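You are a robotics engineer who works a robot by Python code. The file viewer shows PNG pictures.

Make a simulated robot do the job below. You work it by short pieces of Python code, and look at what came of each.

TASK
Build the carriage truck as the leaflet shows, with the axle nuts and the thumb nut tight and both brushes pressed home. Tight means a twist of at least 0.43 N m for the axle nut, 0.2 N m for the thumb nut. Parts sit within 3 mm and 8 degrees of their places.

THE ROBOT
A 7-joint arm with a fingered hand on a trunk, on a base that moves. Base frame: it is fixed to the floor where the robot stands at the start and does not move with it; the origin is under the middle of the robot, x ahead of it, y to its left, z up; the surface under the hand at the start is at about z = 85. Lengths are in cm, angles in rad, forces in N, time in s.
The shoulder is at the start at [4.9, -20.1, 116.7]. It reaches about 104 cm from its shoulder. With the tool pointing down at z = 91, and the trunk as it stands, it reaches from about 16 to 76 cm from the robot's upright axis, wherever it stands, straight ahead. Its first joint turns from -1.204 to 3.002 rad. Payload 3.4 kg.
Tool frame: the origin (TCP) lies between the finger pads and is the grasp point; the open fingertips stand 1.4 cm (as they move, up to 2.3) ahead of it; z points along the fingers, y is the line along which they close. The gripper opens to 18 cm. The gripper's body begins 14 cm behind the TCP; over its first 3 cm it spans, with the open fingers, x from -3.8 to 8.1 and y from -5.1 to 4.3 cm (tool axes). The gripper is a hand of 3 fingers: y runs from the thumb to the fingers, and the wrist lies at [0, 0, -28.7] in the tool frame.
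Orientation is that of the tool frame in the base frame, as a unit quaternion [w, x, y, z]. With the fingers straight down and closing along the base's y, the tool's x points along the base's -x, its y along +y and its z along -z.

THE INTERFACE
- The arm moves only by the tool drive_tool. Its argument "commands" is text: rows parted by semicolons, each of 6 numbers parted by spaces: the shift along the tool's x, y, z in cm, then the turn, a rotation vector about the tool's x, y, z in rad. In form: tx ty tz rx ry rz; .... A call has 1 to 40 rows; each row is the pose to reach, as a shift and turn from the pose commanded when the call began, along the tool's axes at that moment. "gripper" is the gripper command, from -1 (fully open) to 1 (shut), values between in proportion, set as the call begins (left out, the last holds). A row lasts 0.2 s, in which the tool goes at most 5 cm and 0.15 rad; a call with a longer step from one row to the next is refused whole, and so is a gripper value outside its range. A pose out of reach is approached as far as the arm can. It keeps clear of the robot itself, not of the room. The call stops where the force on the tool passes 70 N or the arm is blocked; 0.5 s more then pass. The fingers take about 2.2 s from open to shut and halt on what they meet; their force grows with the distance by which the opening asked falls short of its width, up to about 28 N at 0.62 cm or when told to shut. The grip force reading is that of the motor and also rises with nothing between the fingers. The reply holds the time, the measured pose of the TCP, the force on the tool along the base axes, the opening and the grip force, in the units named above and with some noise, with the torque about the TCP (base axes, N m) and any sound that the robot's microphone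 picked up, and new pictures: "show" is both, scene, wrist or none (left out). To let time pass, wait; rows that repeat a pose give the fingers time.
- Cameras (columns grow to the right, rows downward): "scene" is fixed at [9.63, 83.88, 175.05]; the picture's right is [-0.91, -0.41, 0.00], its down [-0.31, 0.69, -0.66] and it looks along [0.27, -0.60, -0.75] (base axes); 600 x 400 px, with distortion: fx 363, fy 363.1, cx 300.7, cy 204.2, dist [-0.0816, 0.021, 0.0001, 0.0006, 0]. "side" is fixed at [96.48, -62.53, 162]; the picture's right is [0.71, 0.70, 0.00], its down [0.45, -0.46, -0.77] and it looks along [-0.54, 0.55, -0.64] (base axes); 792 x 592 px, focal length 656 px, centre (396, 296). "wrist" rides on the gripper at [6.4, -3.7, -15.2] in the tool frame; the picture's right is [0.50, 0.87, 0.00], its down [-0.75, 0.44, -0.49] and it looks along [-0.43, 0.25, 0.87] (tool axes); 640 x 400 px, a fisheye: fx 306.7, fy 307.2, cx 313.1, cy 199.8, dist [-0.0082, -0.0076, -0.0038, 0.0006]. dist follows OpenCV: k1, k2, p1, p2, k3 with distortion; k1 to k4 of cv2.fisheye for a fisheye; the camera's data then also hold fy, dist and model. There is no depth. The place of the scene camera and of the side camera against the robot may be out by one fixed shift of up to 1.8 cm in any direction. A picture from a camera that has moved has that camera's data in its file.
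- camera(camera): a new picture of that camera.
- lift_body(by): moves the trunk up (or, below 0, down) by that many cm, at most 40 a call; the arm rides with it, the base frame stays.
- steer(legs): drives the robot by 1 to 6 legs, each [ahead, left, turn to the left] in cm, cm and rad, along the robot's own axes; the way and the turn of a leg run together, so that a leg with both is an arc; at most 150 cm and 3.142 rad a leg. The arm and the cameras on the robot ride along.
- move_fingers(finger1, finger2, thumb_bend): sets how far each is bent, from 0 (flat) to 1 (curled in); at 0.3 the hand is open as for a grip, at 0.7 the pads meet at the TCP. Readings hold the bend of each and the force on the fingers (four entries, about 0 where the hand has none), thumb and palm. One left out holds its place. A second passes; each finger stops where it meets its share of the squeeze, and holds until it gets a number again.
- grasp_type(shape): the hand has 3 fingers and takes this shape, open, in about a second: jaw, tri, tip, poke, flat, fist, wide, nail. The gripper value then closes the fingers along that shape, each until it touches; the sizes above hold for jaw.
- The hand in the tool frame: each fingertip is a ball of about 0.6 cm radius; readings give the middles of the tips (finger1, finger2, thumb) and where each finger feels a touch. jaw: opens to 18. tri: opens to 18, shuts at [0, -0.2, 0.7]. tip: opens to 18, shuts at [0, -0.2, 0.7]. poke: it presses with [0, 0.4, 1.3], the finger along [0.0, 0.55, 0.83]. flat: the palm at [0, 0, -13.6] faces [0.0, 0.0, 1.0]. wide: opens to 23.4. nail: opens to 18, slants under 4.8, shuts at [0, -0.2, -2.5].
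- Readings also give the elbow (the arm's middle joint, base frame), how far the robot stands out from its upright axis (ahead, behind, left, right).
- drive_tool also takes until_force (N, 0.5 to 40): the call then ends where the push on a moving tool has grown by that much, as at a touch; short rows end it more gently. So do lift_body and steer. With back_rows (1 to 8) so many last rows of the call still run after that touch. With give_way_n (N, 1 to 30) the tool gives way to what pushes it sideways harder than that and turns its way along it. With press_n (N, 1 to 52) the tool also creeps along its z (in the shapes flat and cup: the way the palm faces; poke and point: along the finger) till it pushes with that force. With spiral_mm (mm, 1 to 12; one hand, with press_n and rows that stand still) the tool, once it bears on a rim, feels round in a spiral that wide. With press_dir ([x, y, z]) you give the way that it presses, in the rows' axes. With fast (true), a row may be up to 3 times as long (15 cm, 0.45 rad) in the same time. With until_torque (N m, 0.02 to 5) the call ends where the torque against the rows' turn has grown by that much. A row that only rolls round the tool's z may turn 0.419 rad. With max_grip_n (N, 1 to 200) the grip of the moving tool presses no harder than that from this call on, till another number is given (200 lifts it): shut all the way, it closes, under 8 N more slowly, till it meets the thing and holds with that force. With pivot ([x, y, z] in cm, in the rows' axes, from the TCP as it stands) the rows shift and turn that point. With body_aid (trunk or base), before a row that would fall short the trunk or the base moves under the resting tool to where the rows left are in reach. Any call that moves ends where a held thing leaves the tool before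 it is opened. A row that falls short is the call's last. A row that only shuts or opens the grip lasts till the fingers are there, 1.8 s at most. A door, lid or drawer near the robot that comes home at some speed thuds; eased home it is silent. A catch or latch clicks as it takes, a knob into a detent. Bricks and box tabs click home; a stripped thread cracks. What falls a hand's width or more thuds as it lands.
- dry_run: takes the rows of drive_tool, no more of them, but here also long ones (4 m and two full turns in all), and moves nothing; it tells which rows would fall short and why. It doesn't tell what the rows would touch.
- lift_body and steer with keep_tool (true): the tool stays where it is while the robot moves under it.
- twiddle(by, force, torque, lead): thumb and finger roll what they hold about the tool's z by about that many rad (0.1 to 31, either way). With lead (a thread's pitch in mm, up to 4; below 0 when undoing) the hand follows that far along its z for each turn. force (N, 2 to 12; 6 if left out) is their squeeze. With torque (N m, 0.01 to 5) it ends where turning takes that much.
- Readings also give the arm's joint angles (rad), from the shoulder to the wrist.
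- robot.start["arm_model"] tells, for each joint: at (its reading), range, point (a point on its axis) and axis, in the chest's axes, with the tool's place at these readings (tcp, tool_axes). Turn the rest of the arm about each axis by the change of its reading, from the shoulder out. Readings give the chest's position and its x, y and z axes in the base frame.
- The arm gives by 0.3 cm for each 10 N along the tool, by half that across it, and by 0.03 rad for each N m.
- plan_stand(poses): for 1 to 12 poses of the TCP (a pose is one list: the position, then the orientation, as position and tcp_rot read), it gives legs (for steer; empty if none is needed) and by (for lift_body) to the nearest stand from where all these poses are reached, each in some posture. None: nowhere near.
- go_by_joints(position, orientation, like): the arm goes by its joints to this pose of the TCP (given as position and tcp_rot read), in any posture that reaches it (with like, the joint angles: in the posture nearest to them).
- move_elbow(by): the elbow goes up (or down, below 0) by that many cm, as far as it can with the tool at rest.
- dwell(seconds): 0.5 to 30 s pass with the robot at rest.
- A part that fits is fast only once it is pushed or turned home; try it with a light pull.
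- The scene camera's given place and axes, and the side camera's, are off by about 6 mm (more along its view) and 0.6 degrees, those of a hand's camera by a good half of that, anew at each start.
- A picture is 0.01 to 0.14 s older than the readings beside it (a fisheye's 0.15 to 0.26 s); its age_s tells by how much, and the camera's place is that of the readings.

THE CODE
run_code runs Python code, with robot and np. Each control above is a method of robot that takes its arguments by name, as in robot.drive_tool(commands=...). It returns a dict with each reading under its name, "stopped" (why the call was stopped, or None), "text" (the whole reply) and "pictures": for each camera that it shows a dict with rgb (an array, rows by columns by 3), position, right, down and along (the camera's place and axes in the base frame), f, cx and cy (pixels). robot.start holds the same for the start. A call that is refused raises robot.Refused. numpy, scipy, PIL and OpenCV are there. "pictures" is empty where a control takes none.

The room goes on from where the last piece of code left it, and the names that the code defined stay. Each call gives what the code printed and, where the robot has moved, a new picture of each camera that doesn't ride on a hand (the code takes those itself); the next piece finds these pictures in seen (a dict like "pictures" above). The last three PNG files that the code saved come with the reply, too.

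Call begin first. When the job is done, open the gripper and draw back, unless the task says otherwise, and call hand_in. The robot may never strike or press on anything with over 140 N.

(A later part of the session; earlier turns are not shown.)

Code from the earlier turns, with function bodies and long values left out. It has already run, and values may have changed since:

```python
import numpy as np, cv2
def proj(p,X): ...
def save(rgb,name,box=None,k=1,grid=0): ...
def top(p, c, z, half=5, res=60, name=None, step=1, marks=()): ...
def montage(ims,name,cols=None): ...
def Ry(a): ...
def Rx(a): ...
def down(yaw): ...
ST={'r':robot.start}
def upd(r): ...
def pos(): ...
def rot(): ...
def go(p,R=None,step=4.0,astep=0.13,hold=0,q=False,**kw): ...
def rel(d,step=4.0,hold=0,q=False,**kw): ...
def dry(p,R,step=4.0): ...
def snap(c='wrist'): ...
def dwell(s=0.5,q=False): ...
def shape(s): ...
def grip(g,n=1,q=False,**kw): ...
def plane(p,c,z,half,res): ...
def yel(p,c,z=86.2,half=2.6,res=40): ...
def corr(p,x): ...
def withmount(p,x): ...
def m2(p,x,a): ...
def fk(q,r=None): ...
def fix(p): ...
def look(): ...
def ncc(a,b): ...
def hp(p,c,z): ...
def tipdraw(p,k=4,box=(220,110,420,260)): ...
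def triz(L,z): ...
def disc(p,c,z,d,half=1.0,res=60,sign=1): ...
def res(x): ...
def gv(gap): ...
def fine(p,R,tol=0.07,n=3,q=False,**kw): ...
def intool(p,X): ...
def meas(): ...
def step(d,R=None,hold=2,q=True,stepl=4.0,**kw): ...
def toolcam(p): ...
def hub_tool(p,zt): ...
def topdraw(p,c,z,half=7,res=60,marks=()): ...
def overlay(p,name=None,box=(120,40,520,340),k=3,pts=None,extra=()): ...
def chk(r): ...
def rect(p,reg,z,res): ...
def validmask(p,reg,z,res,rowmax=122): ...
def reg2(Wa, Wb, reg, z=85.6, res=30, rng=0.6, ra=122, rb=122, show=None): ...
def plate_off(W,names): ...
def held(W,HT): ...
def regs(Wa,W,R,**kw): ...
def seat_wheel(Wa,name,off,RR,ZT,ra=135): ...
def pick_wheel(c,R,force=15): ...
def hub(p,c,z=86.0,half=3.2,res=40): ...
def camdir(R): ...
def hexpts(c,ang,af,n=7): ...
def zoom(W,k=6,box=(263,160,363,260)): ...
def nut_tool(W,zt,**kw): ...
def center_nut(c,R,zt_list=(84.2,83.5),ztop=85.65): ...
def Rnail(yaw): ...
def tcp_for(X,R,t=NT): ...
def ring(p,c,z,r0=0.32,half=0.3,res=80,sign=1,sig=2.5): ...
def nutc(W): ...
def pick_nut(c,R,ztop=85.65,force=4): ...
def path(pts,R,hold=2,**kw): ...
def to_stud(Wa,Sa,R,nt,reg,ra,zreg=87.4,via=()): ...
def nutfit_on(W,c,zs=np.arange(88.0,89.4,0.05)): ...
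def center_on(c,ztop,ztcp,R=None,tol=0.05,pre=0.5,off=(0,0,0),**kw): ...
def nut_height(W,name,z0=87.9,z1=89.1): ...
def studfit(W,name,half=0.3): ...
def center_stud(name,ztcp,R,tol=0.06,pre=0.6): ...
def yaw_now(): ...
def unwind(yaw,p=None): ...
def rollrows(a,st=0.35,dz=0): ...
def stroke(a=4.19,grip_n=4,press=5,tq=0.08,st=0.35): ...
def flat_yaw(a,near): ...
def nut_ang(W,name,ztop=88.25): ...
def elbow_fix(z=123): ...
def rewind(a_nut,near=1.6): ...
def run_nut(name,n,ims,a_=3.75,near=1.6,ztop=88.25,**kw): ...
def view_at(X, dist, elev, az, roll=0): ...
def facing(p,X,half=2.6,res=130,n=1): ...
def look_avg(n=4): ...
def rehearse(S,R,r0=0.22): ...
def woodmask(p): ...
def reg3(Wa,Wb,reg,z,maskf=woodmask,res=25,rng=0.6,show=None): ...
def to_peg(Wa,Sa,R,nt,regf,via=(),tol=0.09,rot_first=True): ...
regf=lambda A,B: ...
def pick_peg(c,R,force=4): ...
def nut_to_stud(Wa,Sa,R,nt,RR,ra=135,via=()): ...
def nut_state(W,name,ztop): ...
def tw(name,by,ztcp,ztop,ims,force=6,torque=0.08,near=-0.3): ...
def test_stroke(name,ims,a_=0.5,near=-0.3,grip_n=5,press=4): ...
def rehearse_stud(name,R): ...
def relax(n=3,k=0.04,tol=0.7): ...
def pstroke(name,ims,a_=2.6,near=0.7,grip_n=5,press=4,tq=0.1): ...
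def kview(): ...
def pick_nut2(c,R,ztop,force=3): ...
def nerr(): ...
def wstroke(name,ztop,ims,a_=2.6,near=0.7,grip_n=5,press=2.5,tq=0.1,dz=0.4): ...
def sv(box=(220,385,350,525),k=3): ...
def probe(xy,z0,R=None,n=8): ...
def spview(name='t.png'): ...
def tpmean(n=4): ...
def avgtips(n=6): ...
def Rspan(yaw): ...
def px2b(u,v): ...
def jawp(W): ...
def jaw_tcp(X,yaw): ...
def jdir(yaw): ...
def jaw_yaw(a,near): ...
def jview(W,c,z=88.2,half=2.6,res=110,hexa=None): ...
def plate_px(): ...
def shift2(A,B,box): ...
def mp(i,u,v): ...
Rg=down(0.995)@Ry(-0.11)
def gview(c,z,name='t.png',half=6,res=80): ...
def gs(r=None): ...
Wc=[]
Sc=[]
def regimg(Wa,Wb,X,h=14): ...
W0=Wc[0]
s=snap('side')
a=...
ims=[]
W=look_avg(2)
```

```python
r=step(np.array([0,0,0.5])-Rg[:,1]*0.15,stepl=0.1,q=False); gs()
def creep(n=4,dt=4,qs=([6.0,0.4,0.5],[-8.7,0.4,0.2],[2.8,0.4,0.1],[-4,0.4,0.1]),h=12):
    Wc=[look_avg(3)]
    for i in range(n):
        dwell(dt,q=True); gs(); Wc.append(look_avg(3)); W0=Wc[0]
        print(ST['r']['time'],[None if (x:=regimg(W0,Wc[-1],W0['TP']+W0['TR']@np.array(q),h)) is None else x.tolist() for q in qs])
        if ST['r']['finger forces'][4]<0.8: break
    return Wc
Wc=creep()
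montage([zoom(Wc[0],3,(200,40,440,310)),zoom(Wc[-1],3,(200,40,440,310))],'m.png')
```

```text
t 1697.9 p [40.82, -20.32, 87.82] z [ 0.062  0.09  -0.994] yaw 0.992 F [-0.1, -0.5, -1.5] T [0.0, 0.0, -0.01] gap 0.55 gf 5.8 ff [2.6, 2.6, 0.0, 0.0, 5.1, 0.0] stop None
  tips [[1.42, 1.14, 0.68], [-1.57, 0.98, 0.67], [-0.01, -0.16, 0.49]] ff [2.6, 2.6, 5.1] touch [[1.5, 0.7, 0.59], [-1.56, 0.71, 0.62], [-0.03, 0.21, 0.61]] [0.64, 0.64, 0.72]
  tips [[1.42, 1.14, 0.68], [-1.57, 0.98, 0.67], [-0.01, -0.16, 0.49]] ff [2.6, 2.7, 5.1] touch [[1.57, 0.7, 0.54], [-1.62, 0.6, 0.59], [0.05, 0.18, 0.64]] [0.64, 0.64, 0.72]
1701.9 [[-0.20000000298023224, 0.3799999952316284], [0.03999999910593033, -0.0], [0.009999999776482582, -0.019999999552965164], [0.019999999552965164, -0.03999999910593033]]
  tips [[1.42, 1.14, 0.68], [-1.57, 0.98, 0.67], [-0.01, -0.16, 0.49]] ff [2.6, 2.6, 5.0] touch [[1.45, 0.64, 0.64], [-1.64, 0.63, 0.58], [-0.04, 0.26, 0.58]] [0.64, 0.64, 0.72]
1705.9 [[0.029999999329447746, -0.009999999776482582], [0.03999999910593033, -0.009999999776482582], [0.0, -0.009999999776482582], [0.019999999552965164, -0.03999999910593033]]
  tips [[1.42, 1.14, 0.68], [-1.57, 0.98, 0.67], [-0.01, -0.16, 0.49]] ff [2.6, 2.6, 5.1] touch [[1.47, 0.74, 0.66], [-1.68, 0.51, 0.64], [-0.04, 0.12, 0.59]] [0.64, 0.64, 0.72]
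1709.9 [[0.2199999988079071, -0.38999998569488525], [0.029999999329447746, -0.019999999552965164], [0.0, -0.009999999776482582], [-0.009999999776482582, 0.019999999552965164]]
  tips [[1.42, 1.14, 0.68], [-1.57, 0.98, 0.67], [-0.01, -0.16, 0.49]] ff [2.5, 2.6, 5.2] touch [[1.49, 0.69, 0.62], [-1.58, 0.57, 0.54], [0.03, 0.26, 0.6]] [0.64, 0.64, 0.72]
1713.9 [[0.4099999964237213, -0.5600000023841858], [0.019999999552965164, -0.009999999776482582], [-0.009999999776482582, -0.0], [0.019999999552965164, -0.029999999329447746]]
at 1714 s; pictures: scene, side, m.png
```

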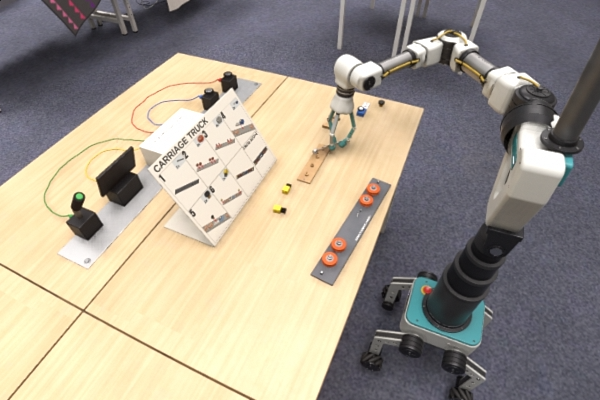

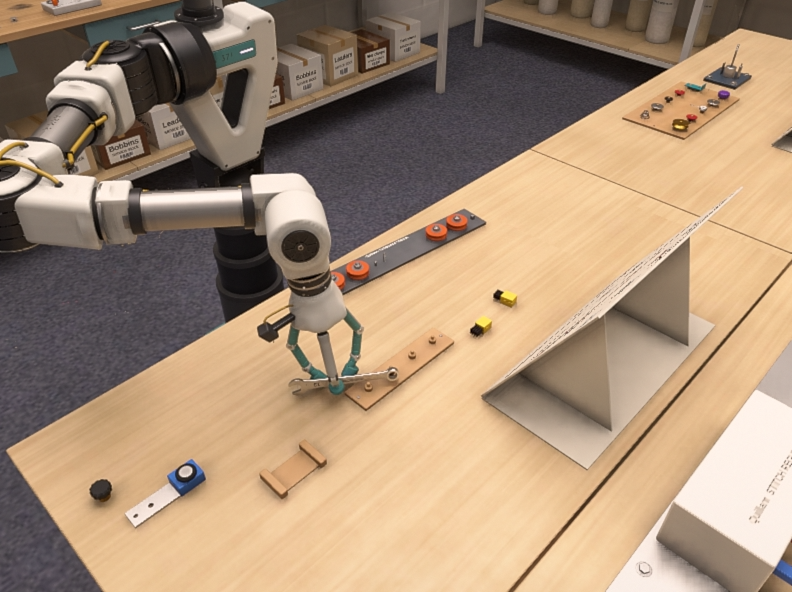

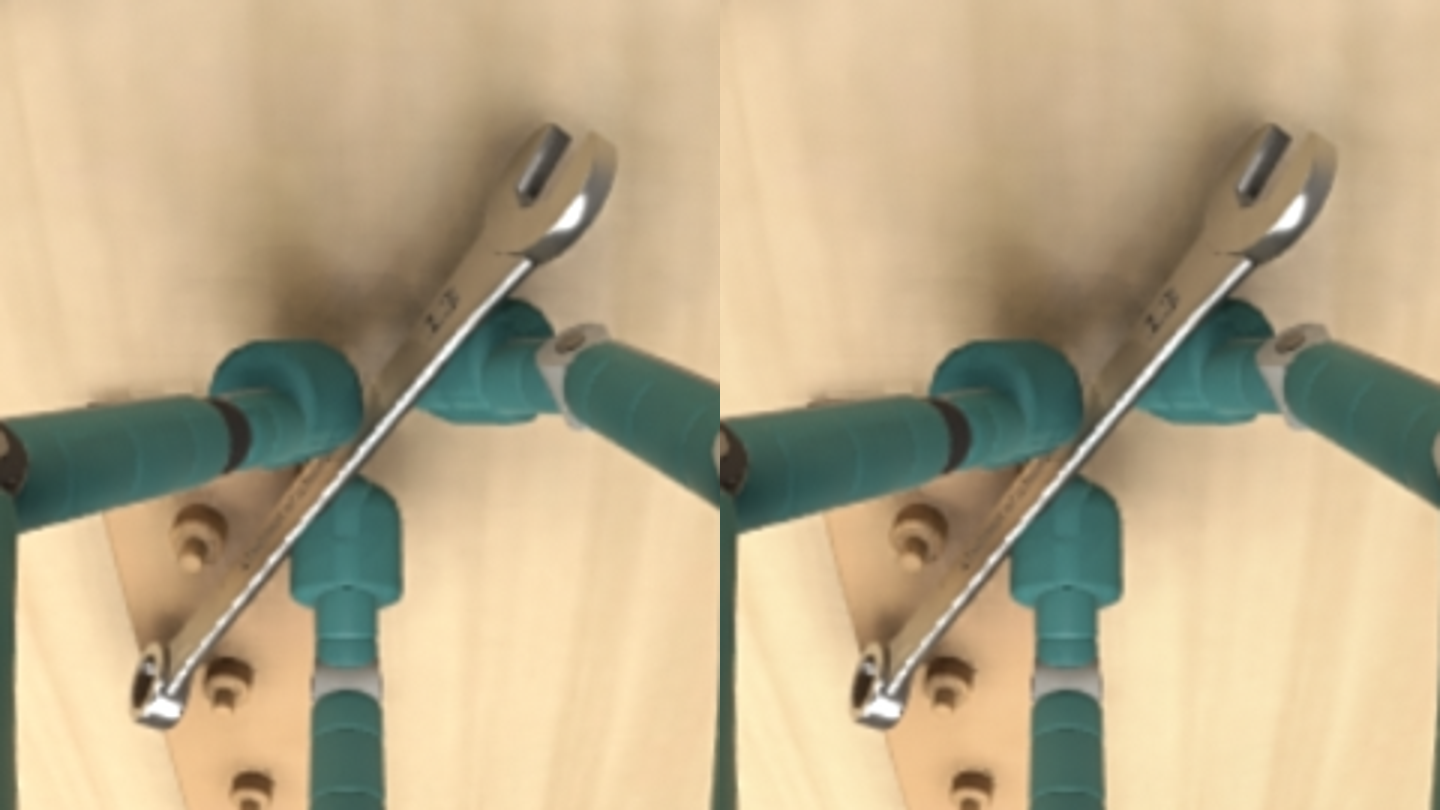

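```python
def held_ok():
    f=ST['r']['finger forces']; return f[4]>0.8 and ST['r']['stopped'] is None
r=step([0,0,1.8],stepl=0.3,q=False); gs()
Rr=down(1.535)@Ry(-0.07)
if held_ok():
    r=go([47.4,-34.25,89.6],Rr,step=0.8,astep=0.03,hold=2); gs()
W=look_avg(3)
top(W,[46.8,-34],89.3,half=10,res=50,name='t.png')
s=snap('side'); save(s['rgb'],'s.png',box=(220,385,350,525),k=6)
montage([zoom(Wc[-1],3,(200,40,440,310)),zoom(W,3,(200,40,440,310))],'m.png')
```

```text
t 1715.6 p [40.93, -20.28, 89.63] z [ 0.062  0.09  -0.994] yaw 0.989 F [-0.3, 0.1, -0.3] T [-0.05, -0.04, 0.0] gap 0.55 gf 4.8 ff [2.7, 2.6, 0.0, 0.0, 5.1, 0.0] stop None
  tips [[1.42, 1.14, 0.68], [-1.57, 0.98, 0.67], [-0.01, -0.16, 0.49]] ff [2.7, 2.6, 5.1] touch [[1.56, 0.75, 0.59], [-1.6, 0.63, 0.64], [0.0, 0.19, 0.61]] [0.64, 0.64, 0.72]
t 1720.2 p [47.34, -34.41, 89.45] z [-0.     0.072 -0.997] yaw 1.535 F [-0.8, 0.6, -0.9] T [0.02, 0.05, 0.03] gap 0.55 gf 5.4 ff [2.5, 2.7, 0.0, 0.0, 5.2, 0.1] stop None
  tips [[1.56, 1.11, 0.67], [-1.57, 0.98, 0.67], [-0.01, -0.16, 0.49]] ff [2.5, 2.7, 5.2] touch [[1.45, 0.72, 0.66], [-1.54, 0.61, 0.61], [0.03, 0.15, 0.52]] [0.64, 0.64, 0.72]
at 1720 s; pictures: scene, side, t.png, s.png, m.png
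```

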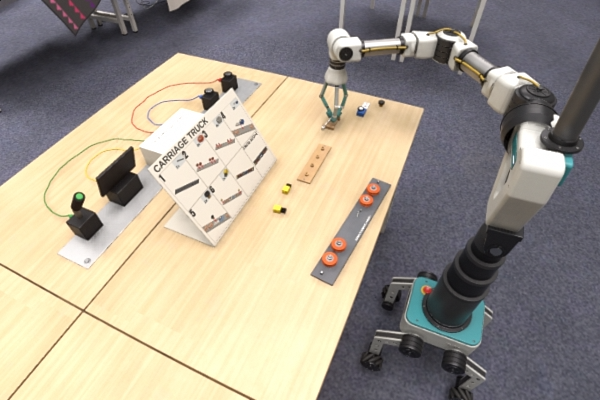

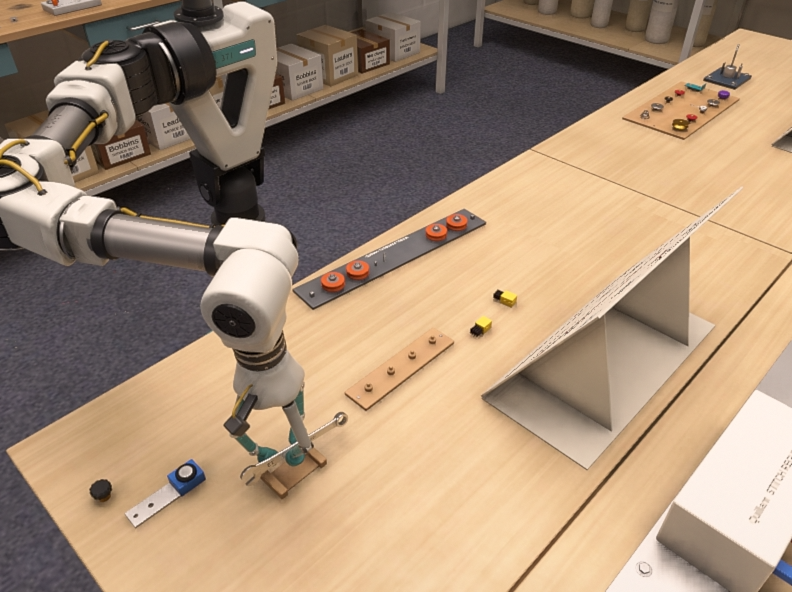

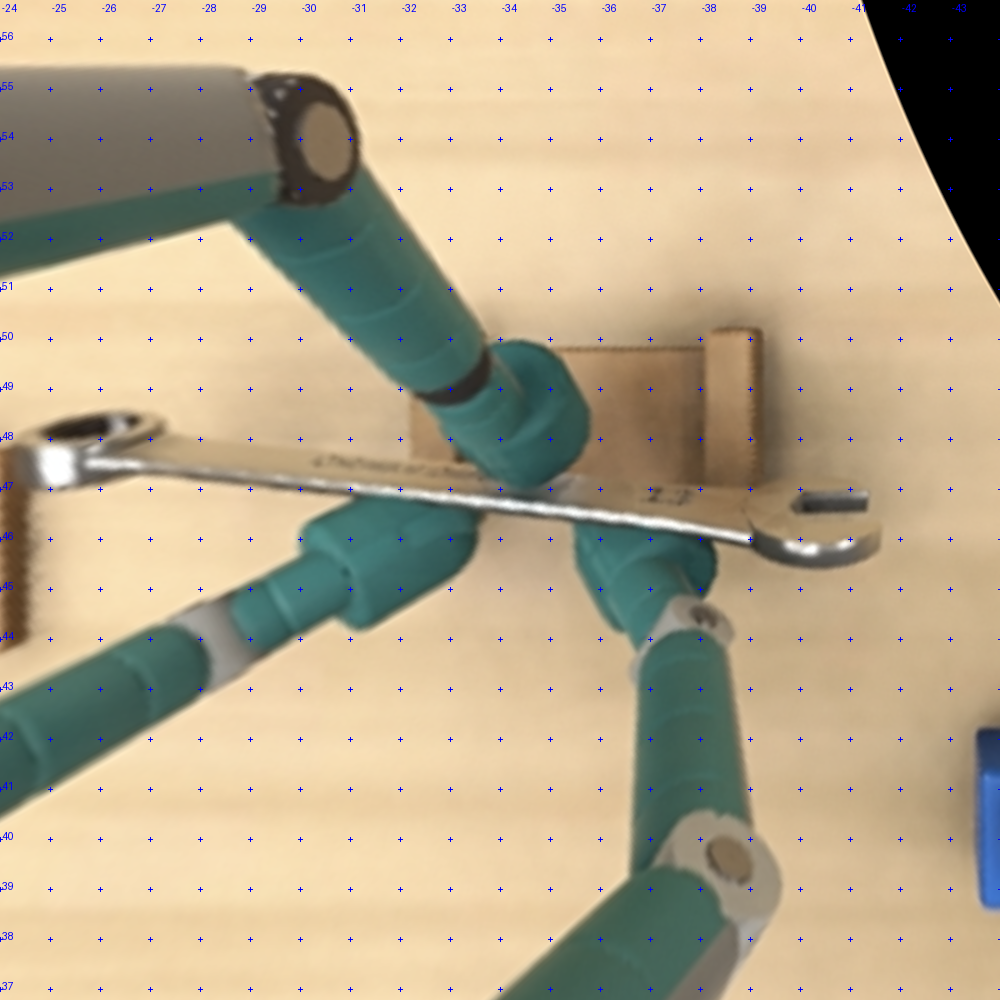

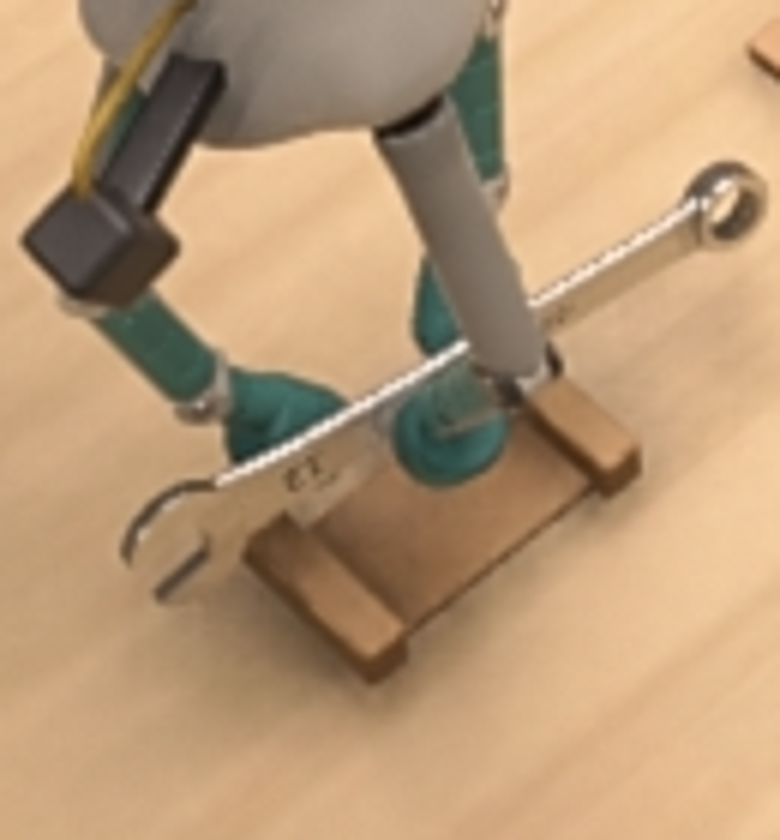

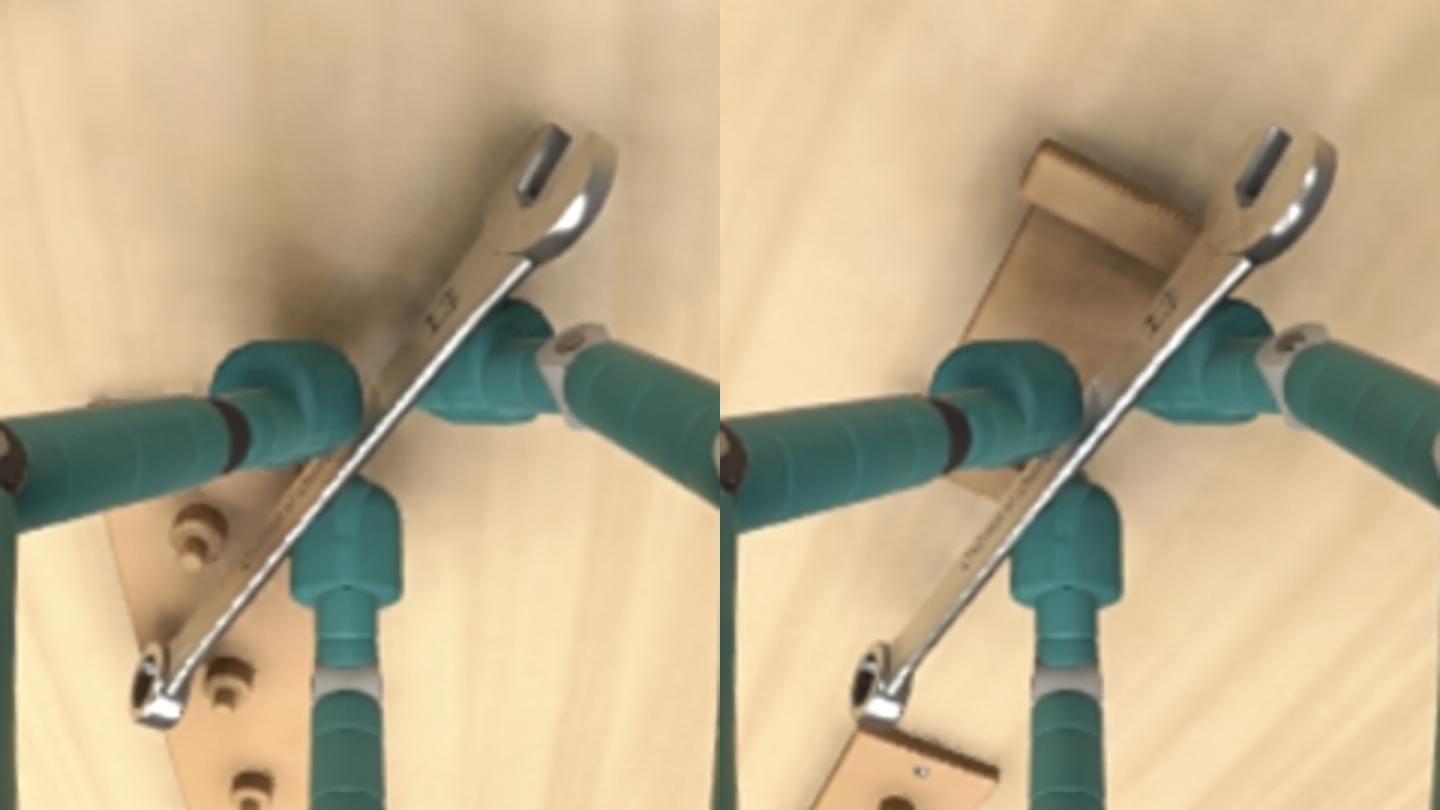

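```python
r=step([0.3,0.05,-1.0],stepl=0.3,until_force=1.5,q=False)
r=step([0,0,-1.0],stepl=0.08,until_force=1.8,q=False); gs(); print(dwell(0.6,q=True)['mean force'],ST['r']['wrist_torque'])
s=snap('side'); save(s['rgb'],'s.png',box=(220,385,350,525),k=6)
W=look_avg(2); top(W,[46.8,-34],87.1,half=10,res=50,name='t.png')
```

```text
t 1721.5 p [47.69, -34.48, 88.38] z [-0.     0.072 -0.997] yaw 1.535 F [0.5, -0.5, -0.2] T [-0.01, 0.01, 0.02] gap 0.55 gf 5.1 ff [2.6, 2.5, 0.0, 0.0, 5.1, 0.1] stop None
t 1724.9 p [47.77, -34.35, 87.65] z [ 0.001  0.073 -0.997] yaw 1.535 F [-0.2, -0.2, 1.3] T [0.01, 0.0, -0.05] gap 0.55 gf 5.1 ff [3.1, 1.7, 0.1, 0.0, 4.8, 0.0] stop stopped in row 15: the force on the tool changed by as much as was asked; the commanded pose now lies on the row's line, as far along as the tool got
  tips [[1.56, 0.89, 0.72], [-1.5, 0.91, 0.93], [0.06, -0.42, 0.71]] ff [3.1, 1.7, 4.8] touch [[1.55, 0.44, 0.68], [-1.52, 0.4, 0.86], [-0.03, 0.05, 0.7]] [0.65, 0.65, 0.71]
[0.07, -0.46, 1.19] [0.02, -0.01, -0.03]
at 1726 s; pictures: scene, side, s.png, t.png
```

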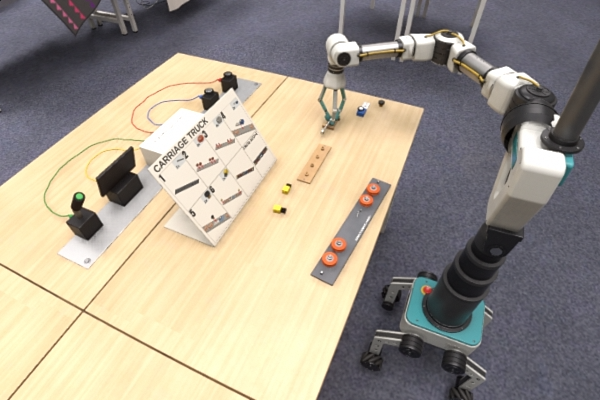

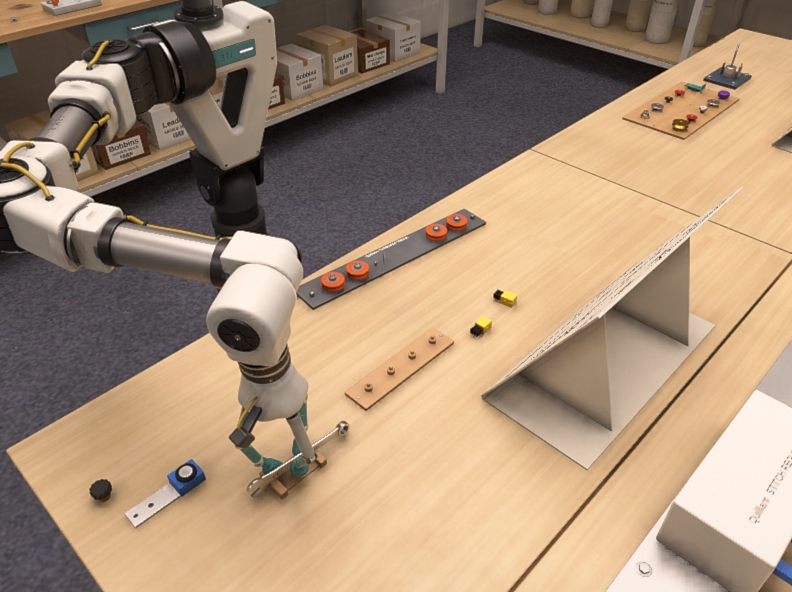

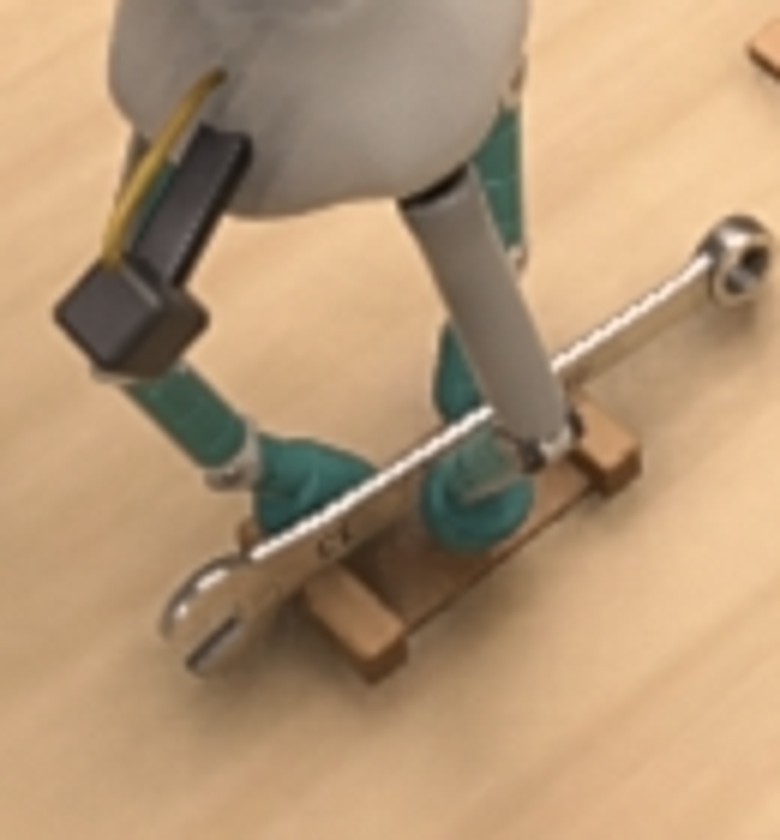

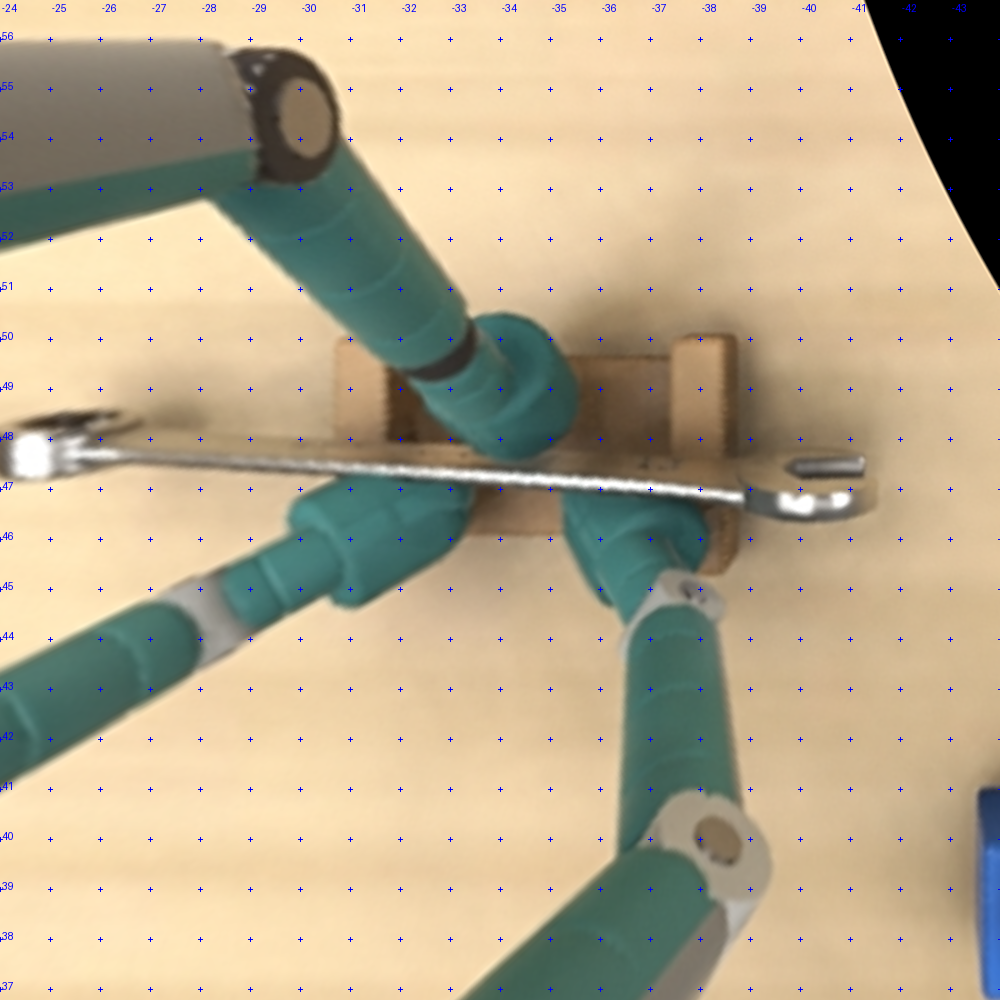

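```python
ims=[]
R0=rot(); e0=np.array([47.55,-34.35,86.5]); pv=R0.T@(e0-pos()); R1=R0@Rx(0.17)
r=go(e0-R1@pv+[0,0,0.05],R1,astep=0.03,hold=1,until_force=3); gs(); ims.append(sv())
r=upd(robot.move_fingers(thumb_bend=0.695)); gs(); ims.append(sv())
r=step([-0.45,0,0.1],stepl=0.06,hold=1,until_force=2.5,q=False); gs(); ims.append(sv())
montage(ims,'m.png')
W=look_avg(2); top(W,[46.8,-34],87.0,half=10,res=50,name='t.png')
```

```text
t 1727.3 p [47.48, -34.31, 87.64] z [ 0.169  0.063 -0.984] yaw 1.537 F [0.3, -0.1, -1.1] T [-0.05, 0.01, -0.01] gap 0.49 gf 6.9 ff [3.3, 3.3, 0.0, 0.0, 6.5, 0.1] stop None
  tips [[1.58, 0.85, 0.9], [-1.51, 0.83, 0.76], [0.06, -0.42, 0.71]] ff [3.3, 3.3, 6.5] touch [[1.55, 0.43, 0.64], [-1.5, 0.5, 0.7], [-0.04, -0.1, 0.67]] [0.65, 0.65, 0.71]
  tips [[1.51, 0.94, 0.76], [-1.59, 0.89, 0.69], [0.0, -0.84, 0.8]] ff [0.1, 0.0, 0.0] touch None [0.65, 0.65, 0.69]
t 1730.4 p [47.03, -34.33, 87.83] z [ 0.167  0.064 -0.984] yaw 1.538 F [-0.7, 0.5, 0.0] T [0.03, 0.0, -0.03] gap 0.86 gf 0.5 ff [0.0, 0.2, 0.0, 0.1, 0.3, 0.0] stop None
  tips [[1.51, 0.94, 0.76], [-1.48, 0.95, 0.76], [0.0, -0.84, 0.8]] ff [0.0, 0.2, 0.3] touch None [0.65, 0.65, 0.69]
at 1730 s; pictures: scene, side, m.png, t.png
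```

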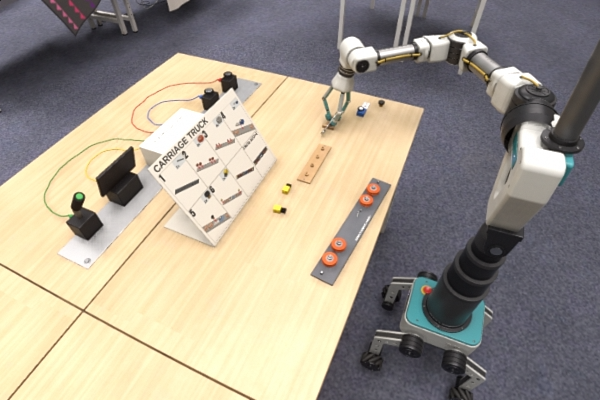

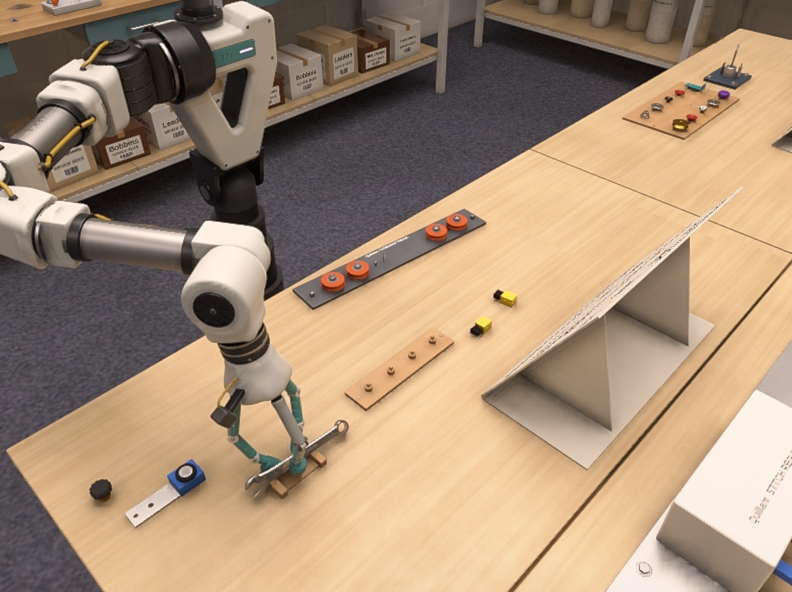

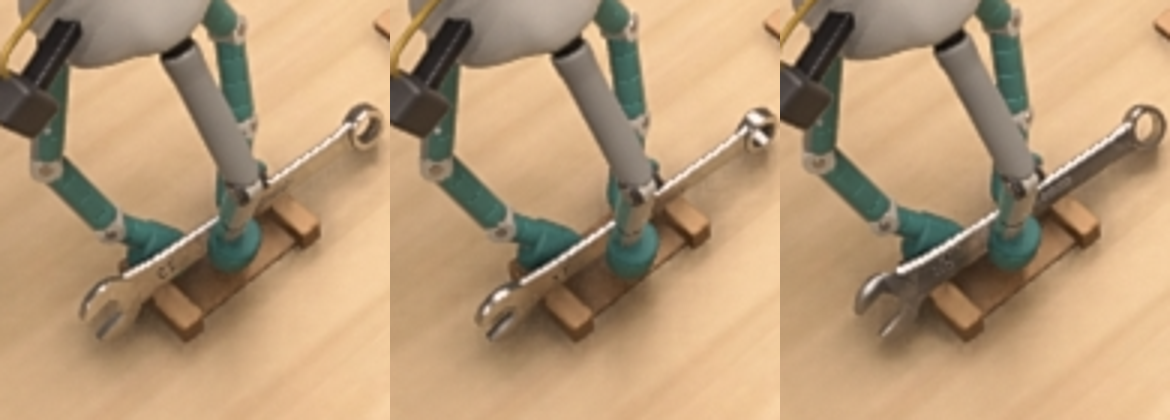

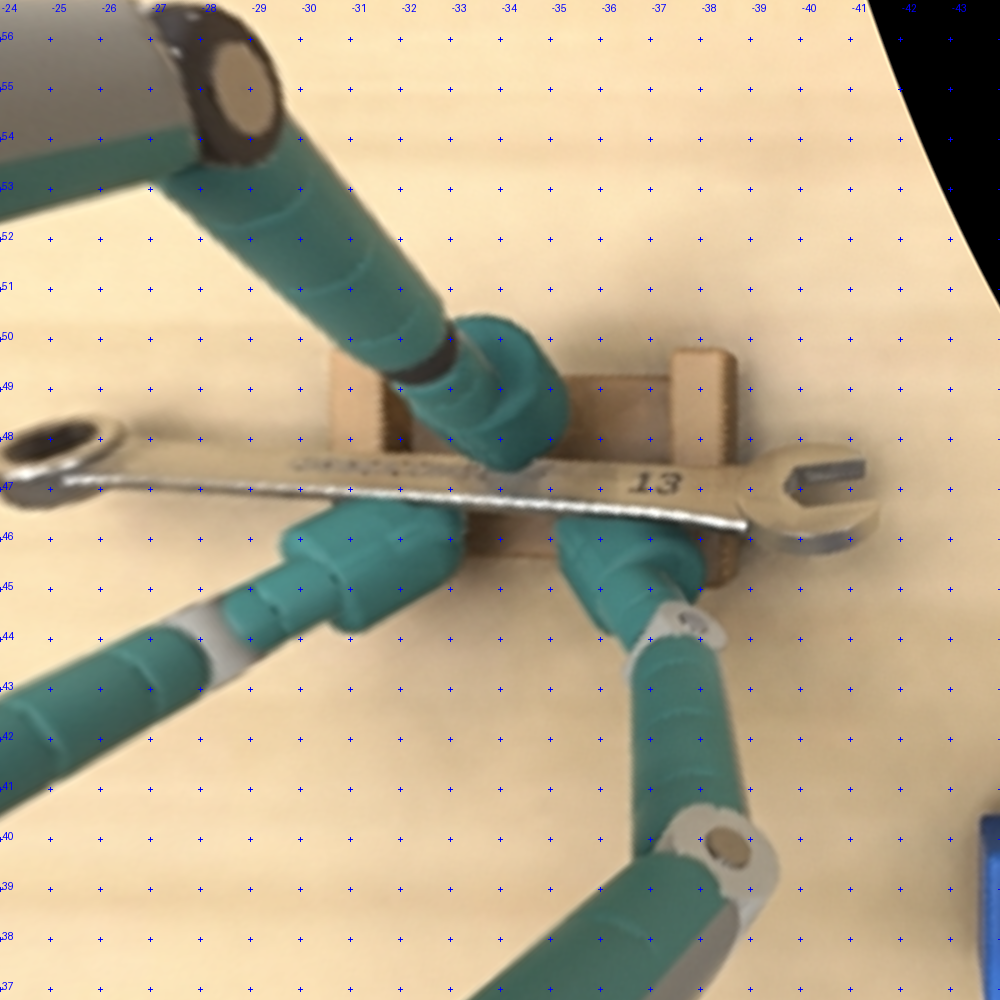

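```python
ims=[]
r=upd(robot.move_fingers(thumb_bend=0.62)); gs()
for i in range(2):
    r=step([-0.4,0,0.0],stepl=0.06,hold=1,until_force=2.5,q=False); gs(); ims.append(sv())
r=step([-0.2,0,2],stepl=0.2,hold=1,until_force=2.5,q=False); ims.append(sv())
montage(ims,'m.png')
step([0,0,2]); grip(0.62,q=True)
Rq=down(np.radians(58))
go([47.0,-25.5,91.5],Rq,hold=2,step=2)
W=look_avg(3); top(W,[46.8,-31],87.1,half=10,res=50,name='t.png'); save(W['rgb'],'w.png',k=2)
```

```text
tips [[1.51, 0.94, 0.76], [-1.48, 0.95, 0.76], [0.03, -2.46, 0.74]] ff [0.0, 0.1, 0.1] touch None [0.65, 0.65, 0.61]
t 1733.3 p [46.74, -34.19, 87.84] z [ 0.169  0.066 -0.983] yaw 1.539 F [0.0, 0.2, 0.2] T [0.0, 0.0, 0.02] gap 2.16 gf 0.1 ff [0.0, 0.0, 0.0, 0.0, 0.1, 0.1] stop None
  tips [[1.51, 0.94, 0.76], [-1.48, 0.95, 0.76], [0.03, -2.46, 0.74]] ff [0.0, 0.0, 0.1] touch None [0.65, 0.65, 0.61]
t 1735.1 p [46.3, -34.44, 87.72] z [ 0.166  0.063 -0.984] yaw 1.537 F [0.8, -0.2, 0.4] T [0.02, 0.02, 0.02] gap 2.16 gf 0.1 ff [0.0, 0.0, 0.0, 0.0, 0.0, 0.0] stop None
  tips [[1.51, 0.94, 0.76], [-1.48, 0.95, 0.76], [0.03, -2.46, 0.74]] ff [0.0, 0.0, 0.0] touch None [0.65, 0.65, 0.61]
t 1737.7 p [46.08, -34.26, 89.58] z [ 0.166  0.063 -0.984] yaw 1.537 F [-1.0, -0.1, 0.0] T [-0.01, 0.0, 0.02] gap 2.16 gf 0.1 ff [0.0, 0.0, 0.0, 0.0, 0.0, 0.1] stop None
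t 1740.5 p [46.91, -25.65, 91.94] z [ 0.006  0.001 -1.   ] yaw 1.013 F [0.2, -0.3, 0.8] T [0.01, -0.02, 0.02] gap 3.61 gf 0.0 ff [0.0, 0.0, 0.0, 0.1, 0.0, 0.0] stop None
at 1741 s; pictures: scene, side, m.png, t.png, w.png
```

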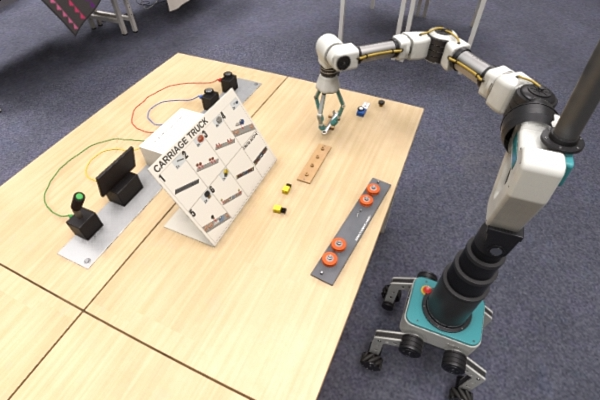

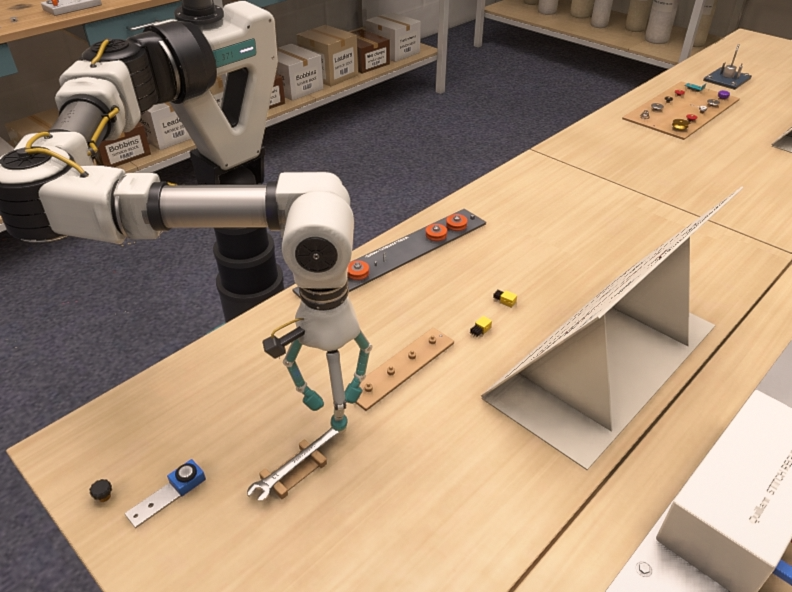

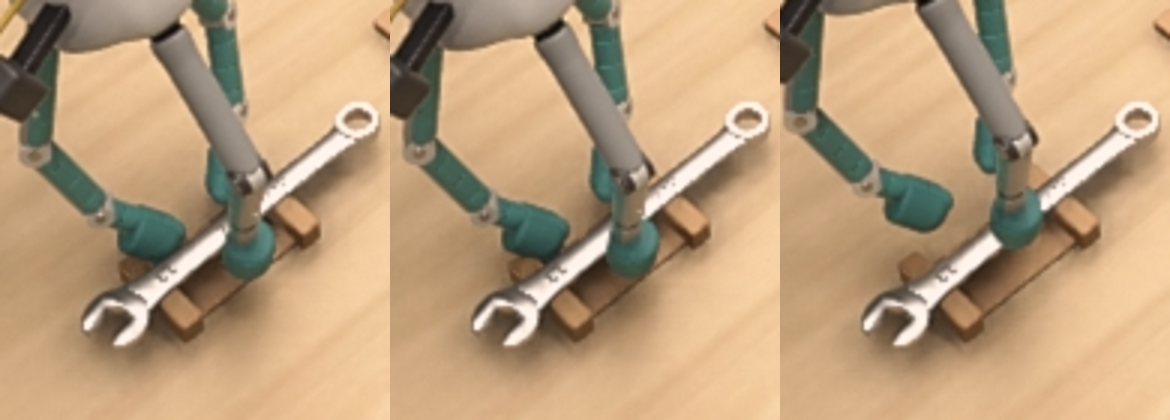

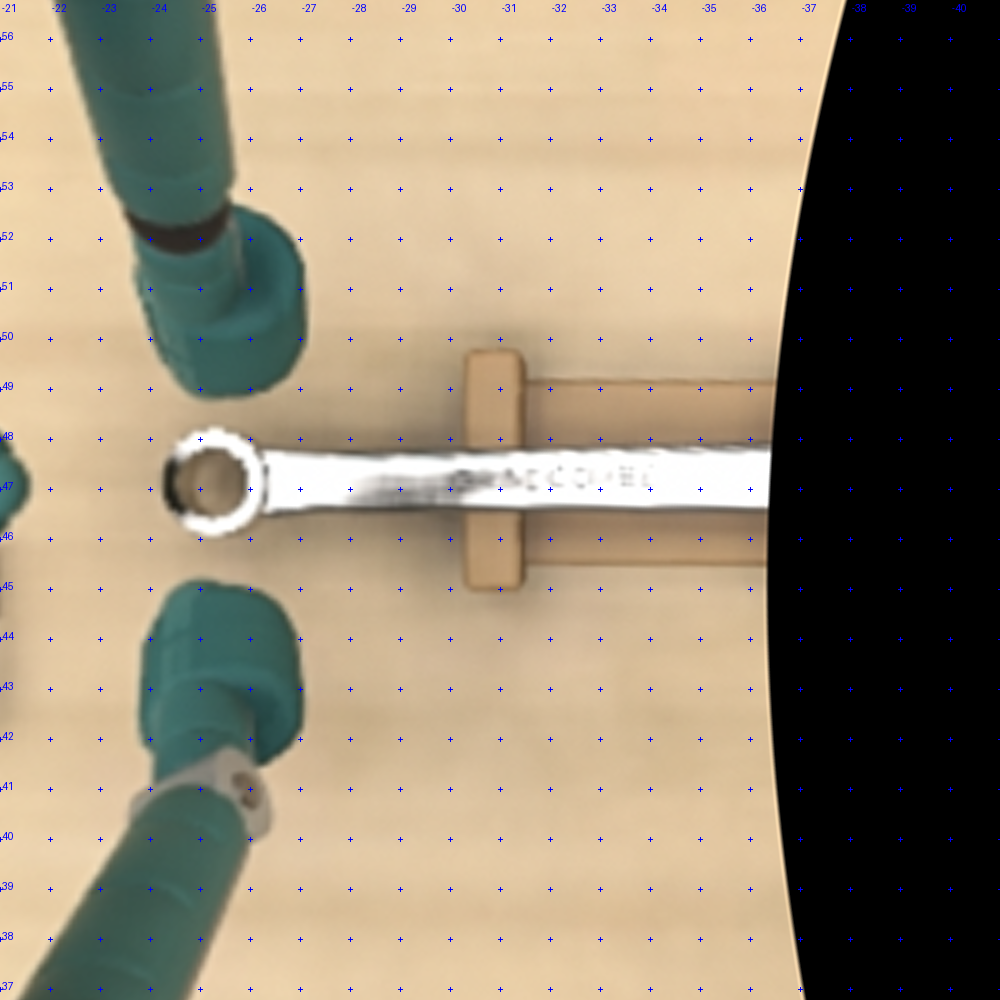

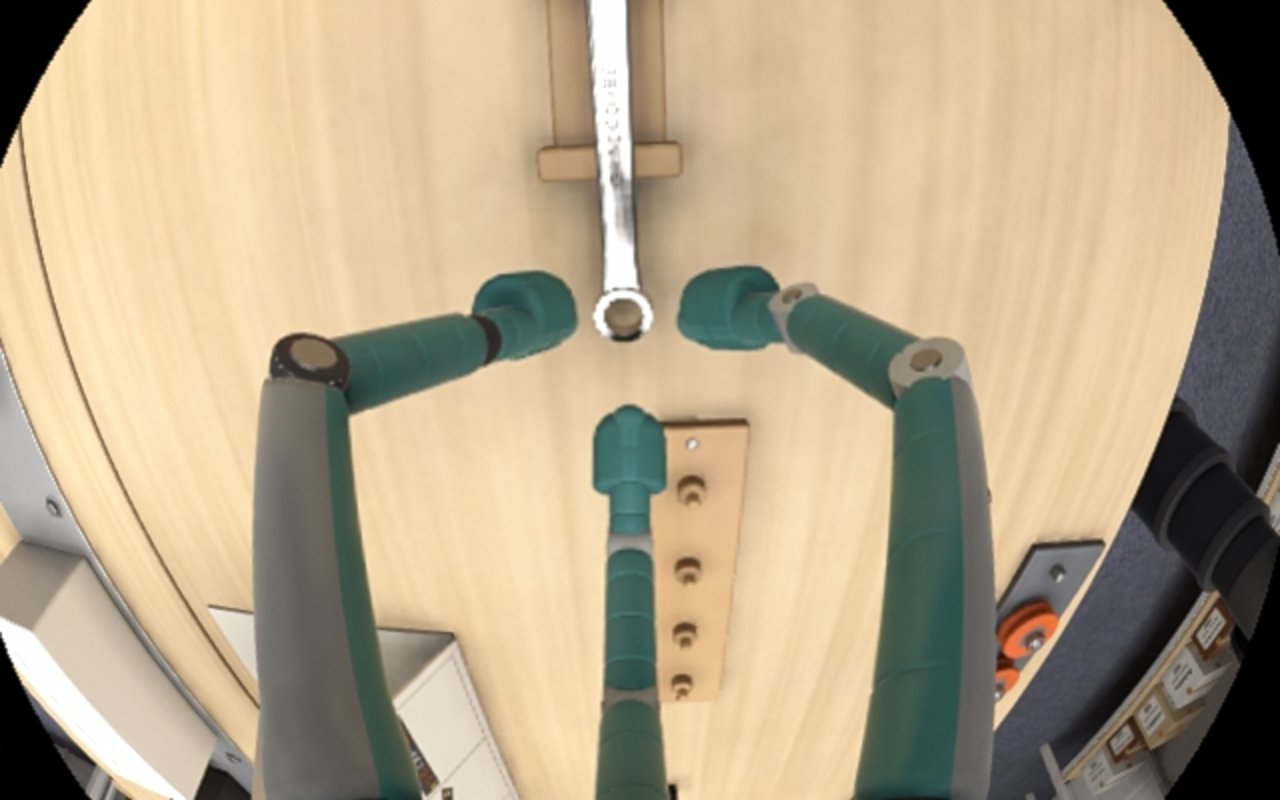

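```python
Rq=down(np.radians(60.5))
c=np.array([47.13,-25.25,87.15])
def ringfit(W,c,z=87.15,half=0.4): return ring(W,c,z,r0=1.05,half=half,res=60,sign=1,sig=2.5)
for zt in (89.0,87.9,87.42):
    W=look(); c2,sc=ringfit(W,c); e=c2-W['TP']; e[2]=zt-W['TP'][2]; print(c2,sc,e)
    if np.linalg.norm((c2-c)[:2])>0.35: e[:2]=(c-W['TP'])[:2]
    step(e,Rq,stepl=0.5,until_force=2)
W=look_avg(3); c2,sc=ringfit(W,c); print(c2,sc,W['TP'],tpmean())
tips=[W['TP']+W['TR']@np.array(t) for t in ST['r']['fingertips']]
top(W,c,87.15,half=4,res=110,name='t.png',marks=[(c2[0],c2[1],1.05),(W['TP'][0],W['TP'][1],0.1)])
```

```text
[ 47.147 -25.217  87.15 ] 0.1011027512861546 [ 0.184  0.369 -2.872]
[ 47.13 -25.25  87.15] 0.23971167646534763 [-0.035  0.016 -1.141]
[ 47.063 -25.267  87.15 ] 0.25170579897442363 [ 0.058 -0.117 -0.329]
[ 47.147 -25.283  87.15 ] 0.26476075947312755 [ 47.114 -25.319  87.451] [ 47.114 -25.319  87.451]
at 1744 s; pictures: scene, side, t.png
```

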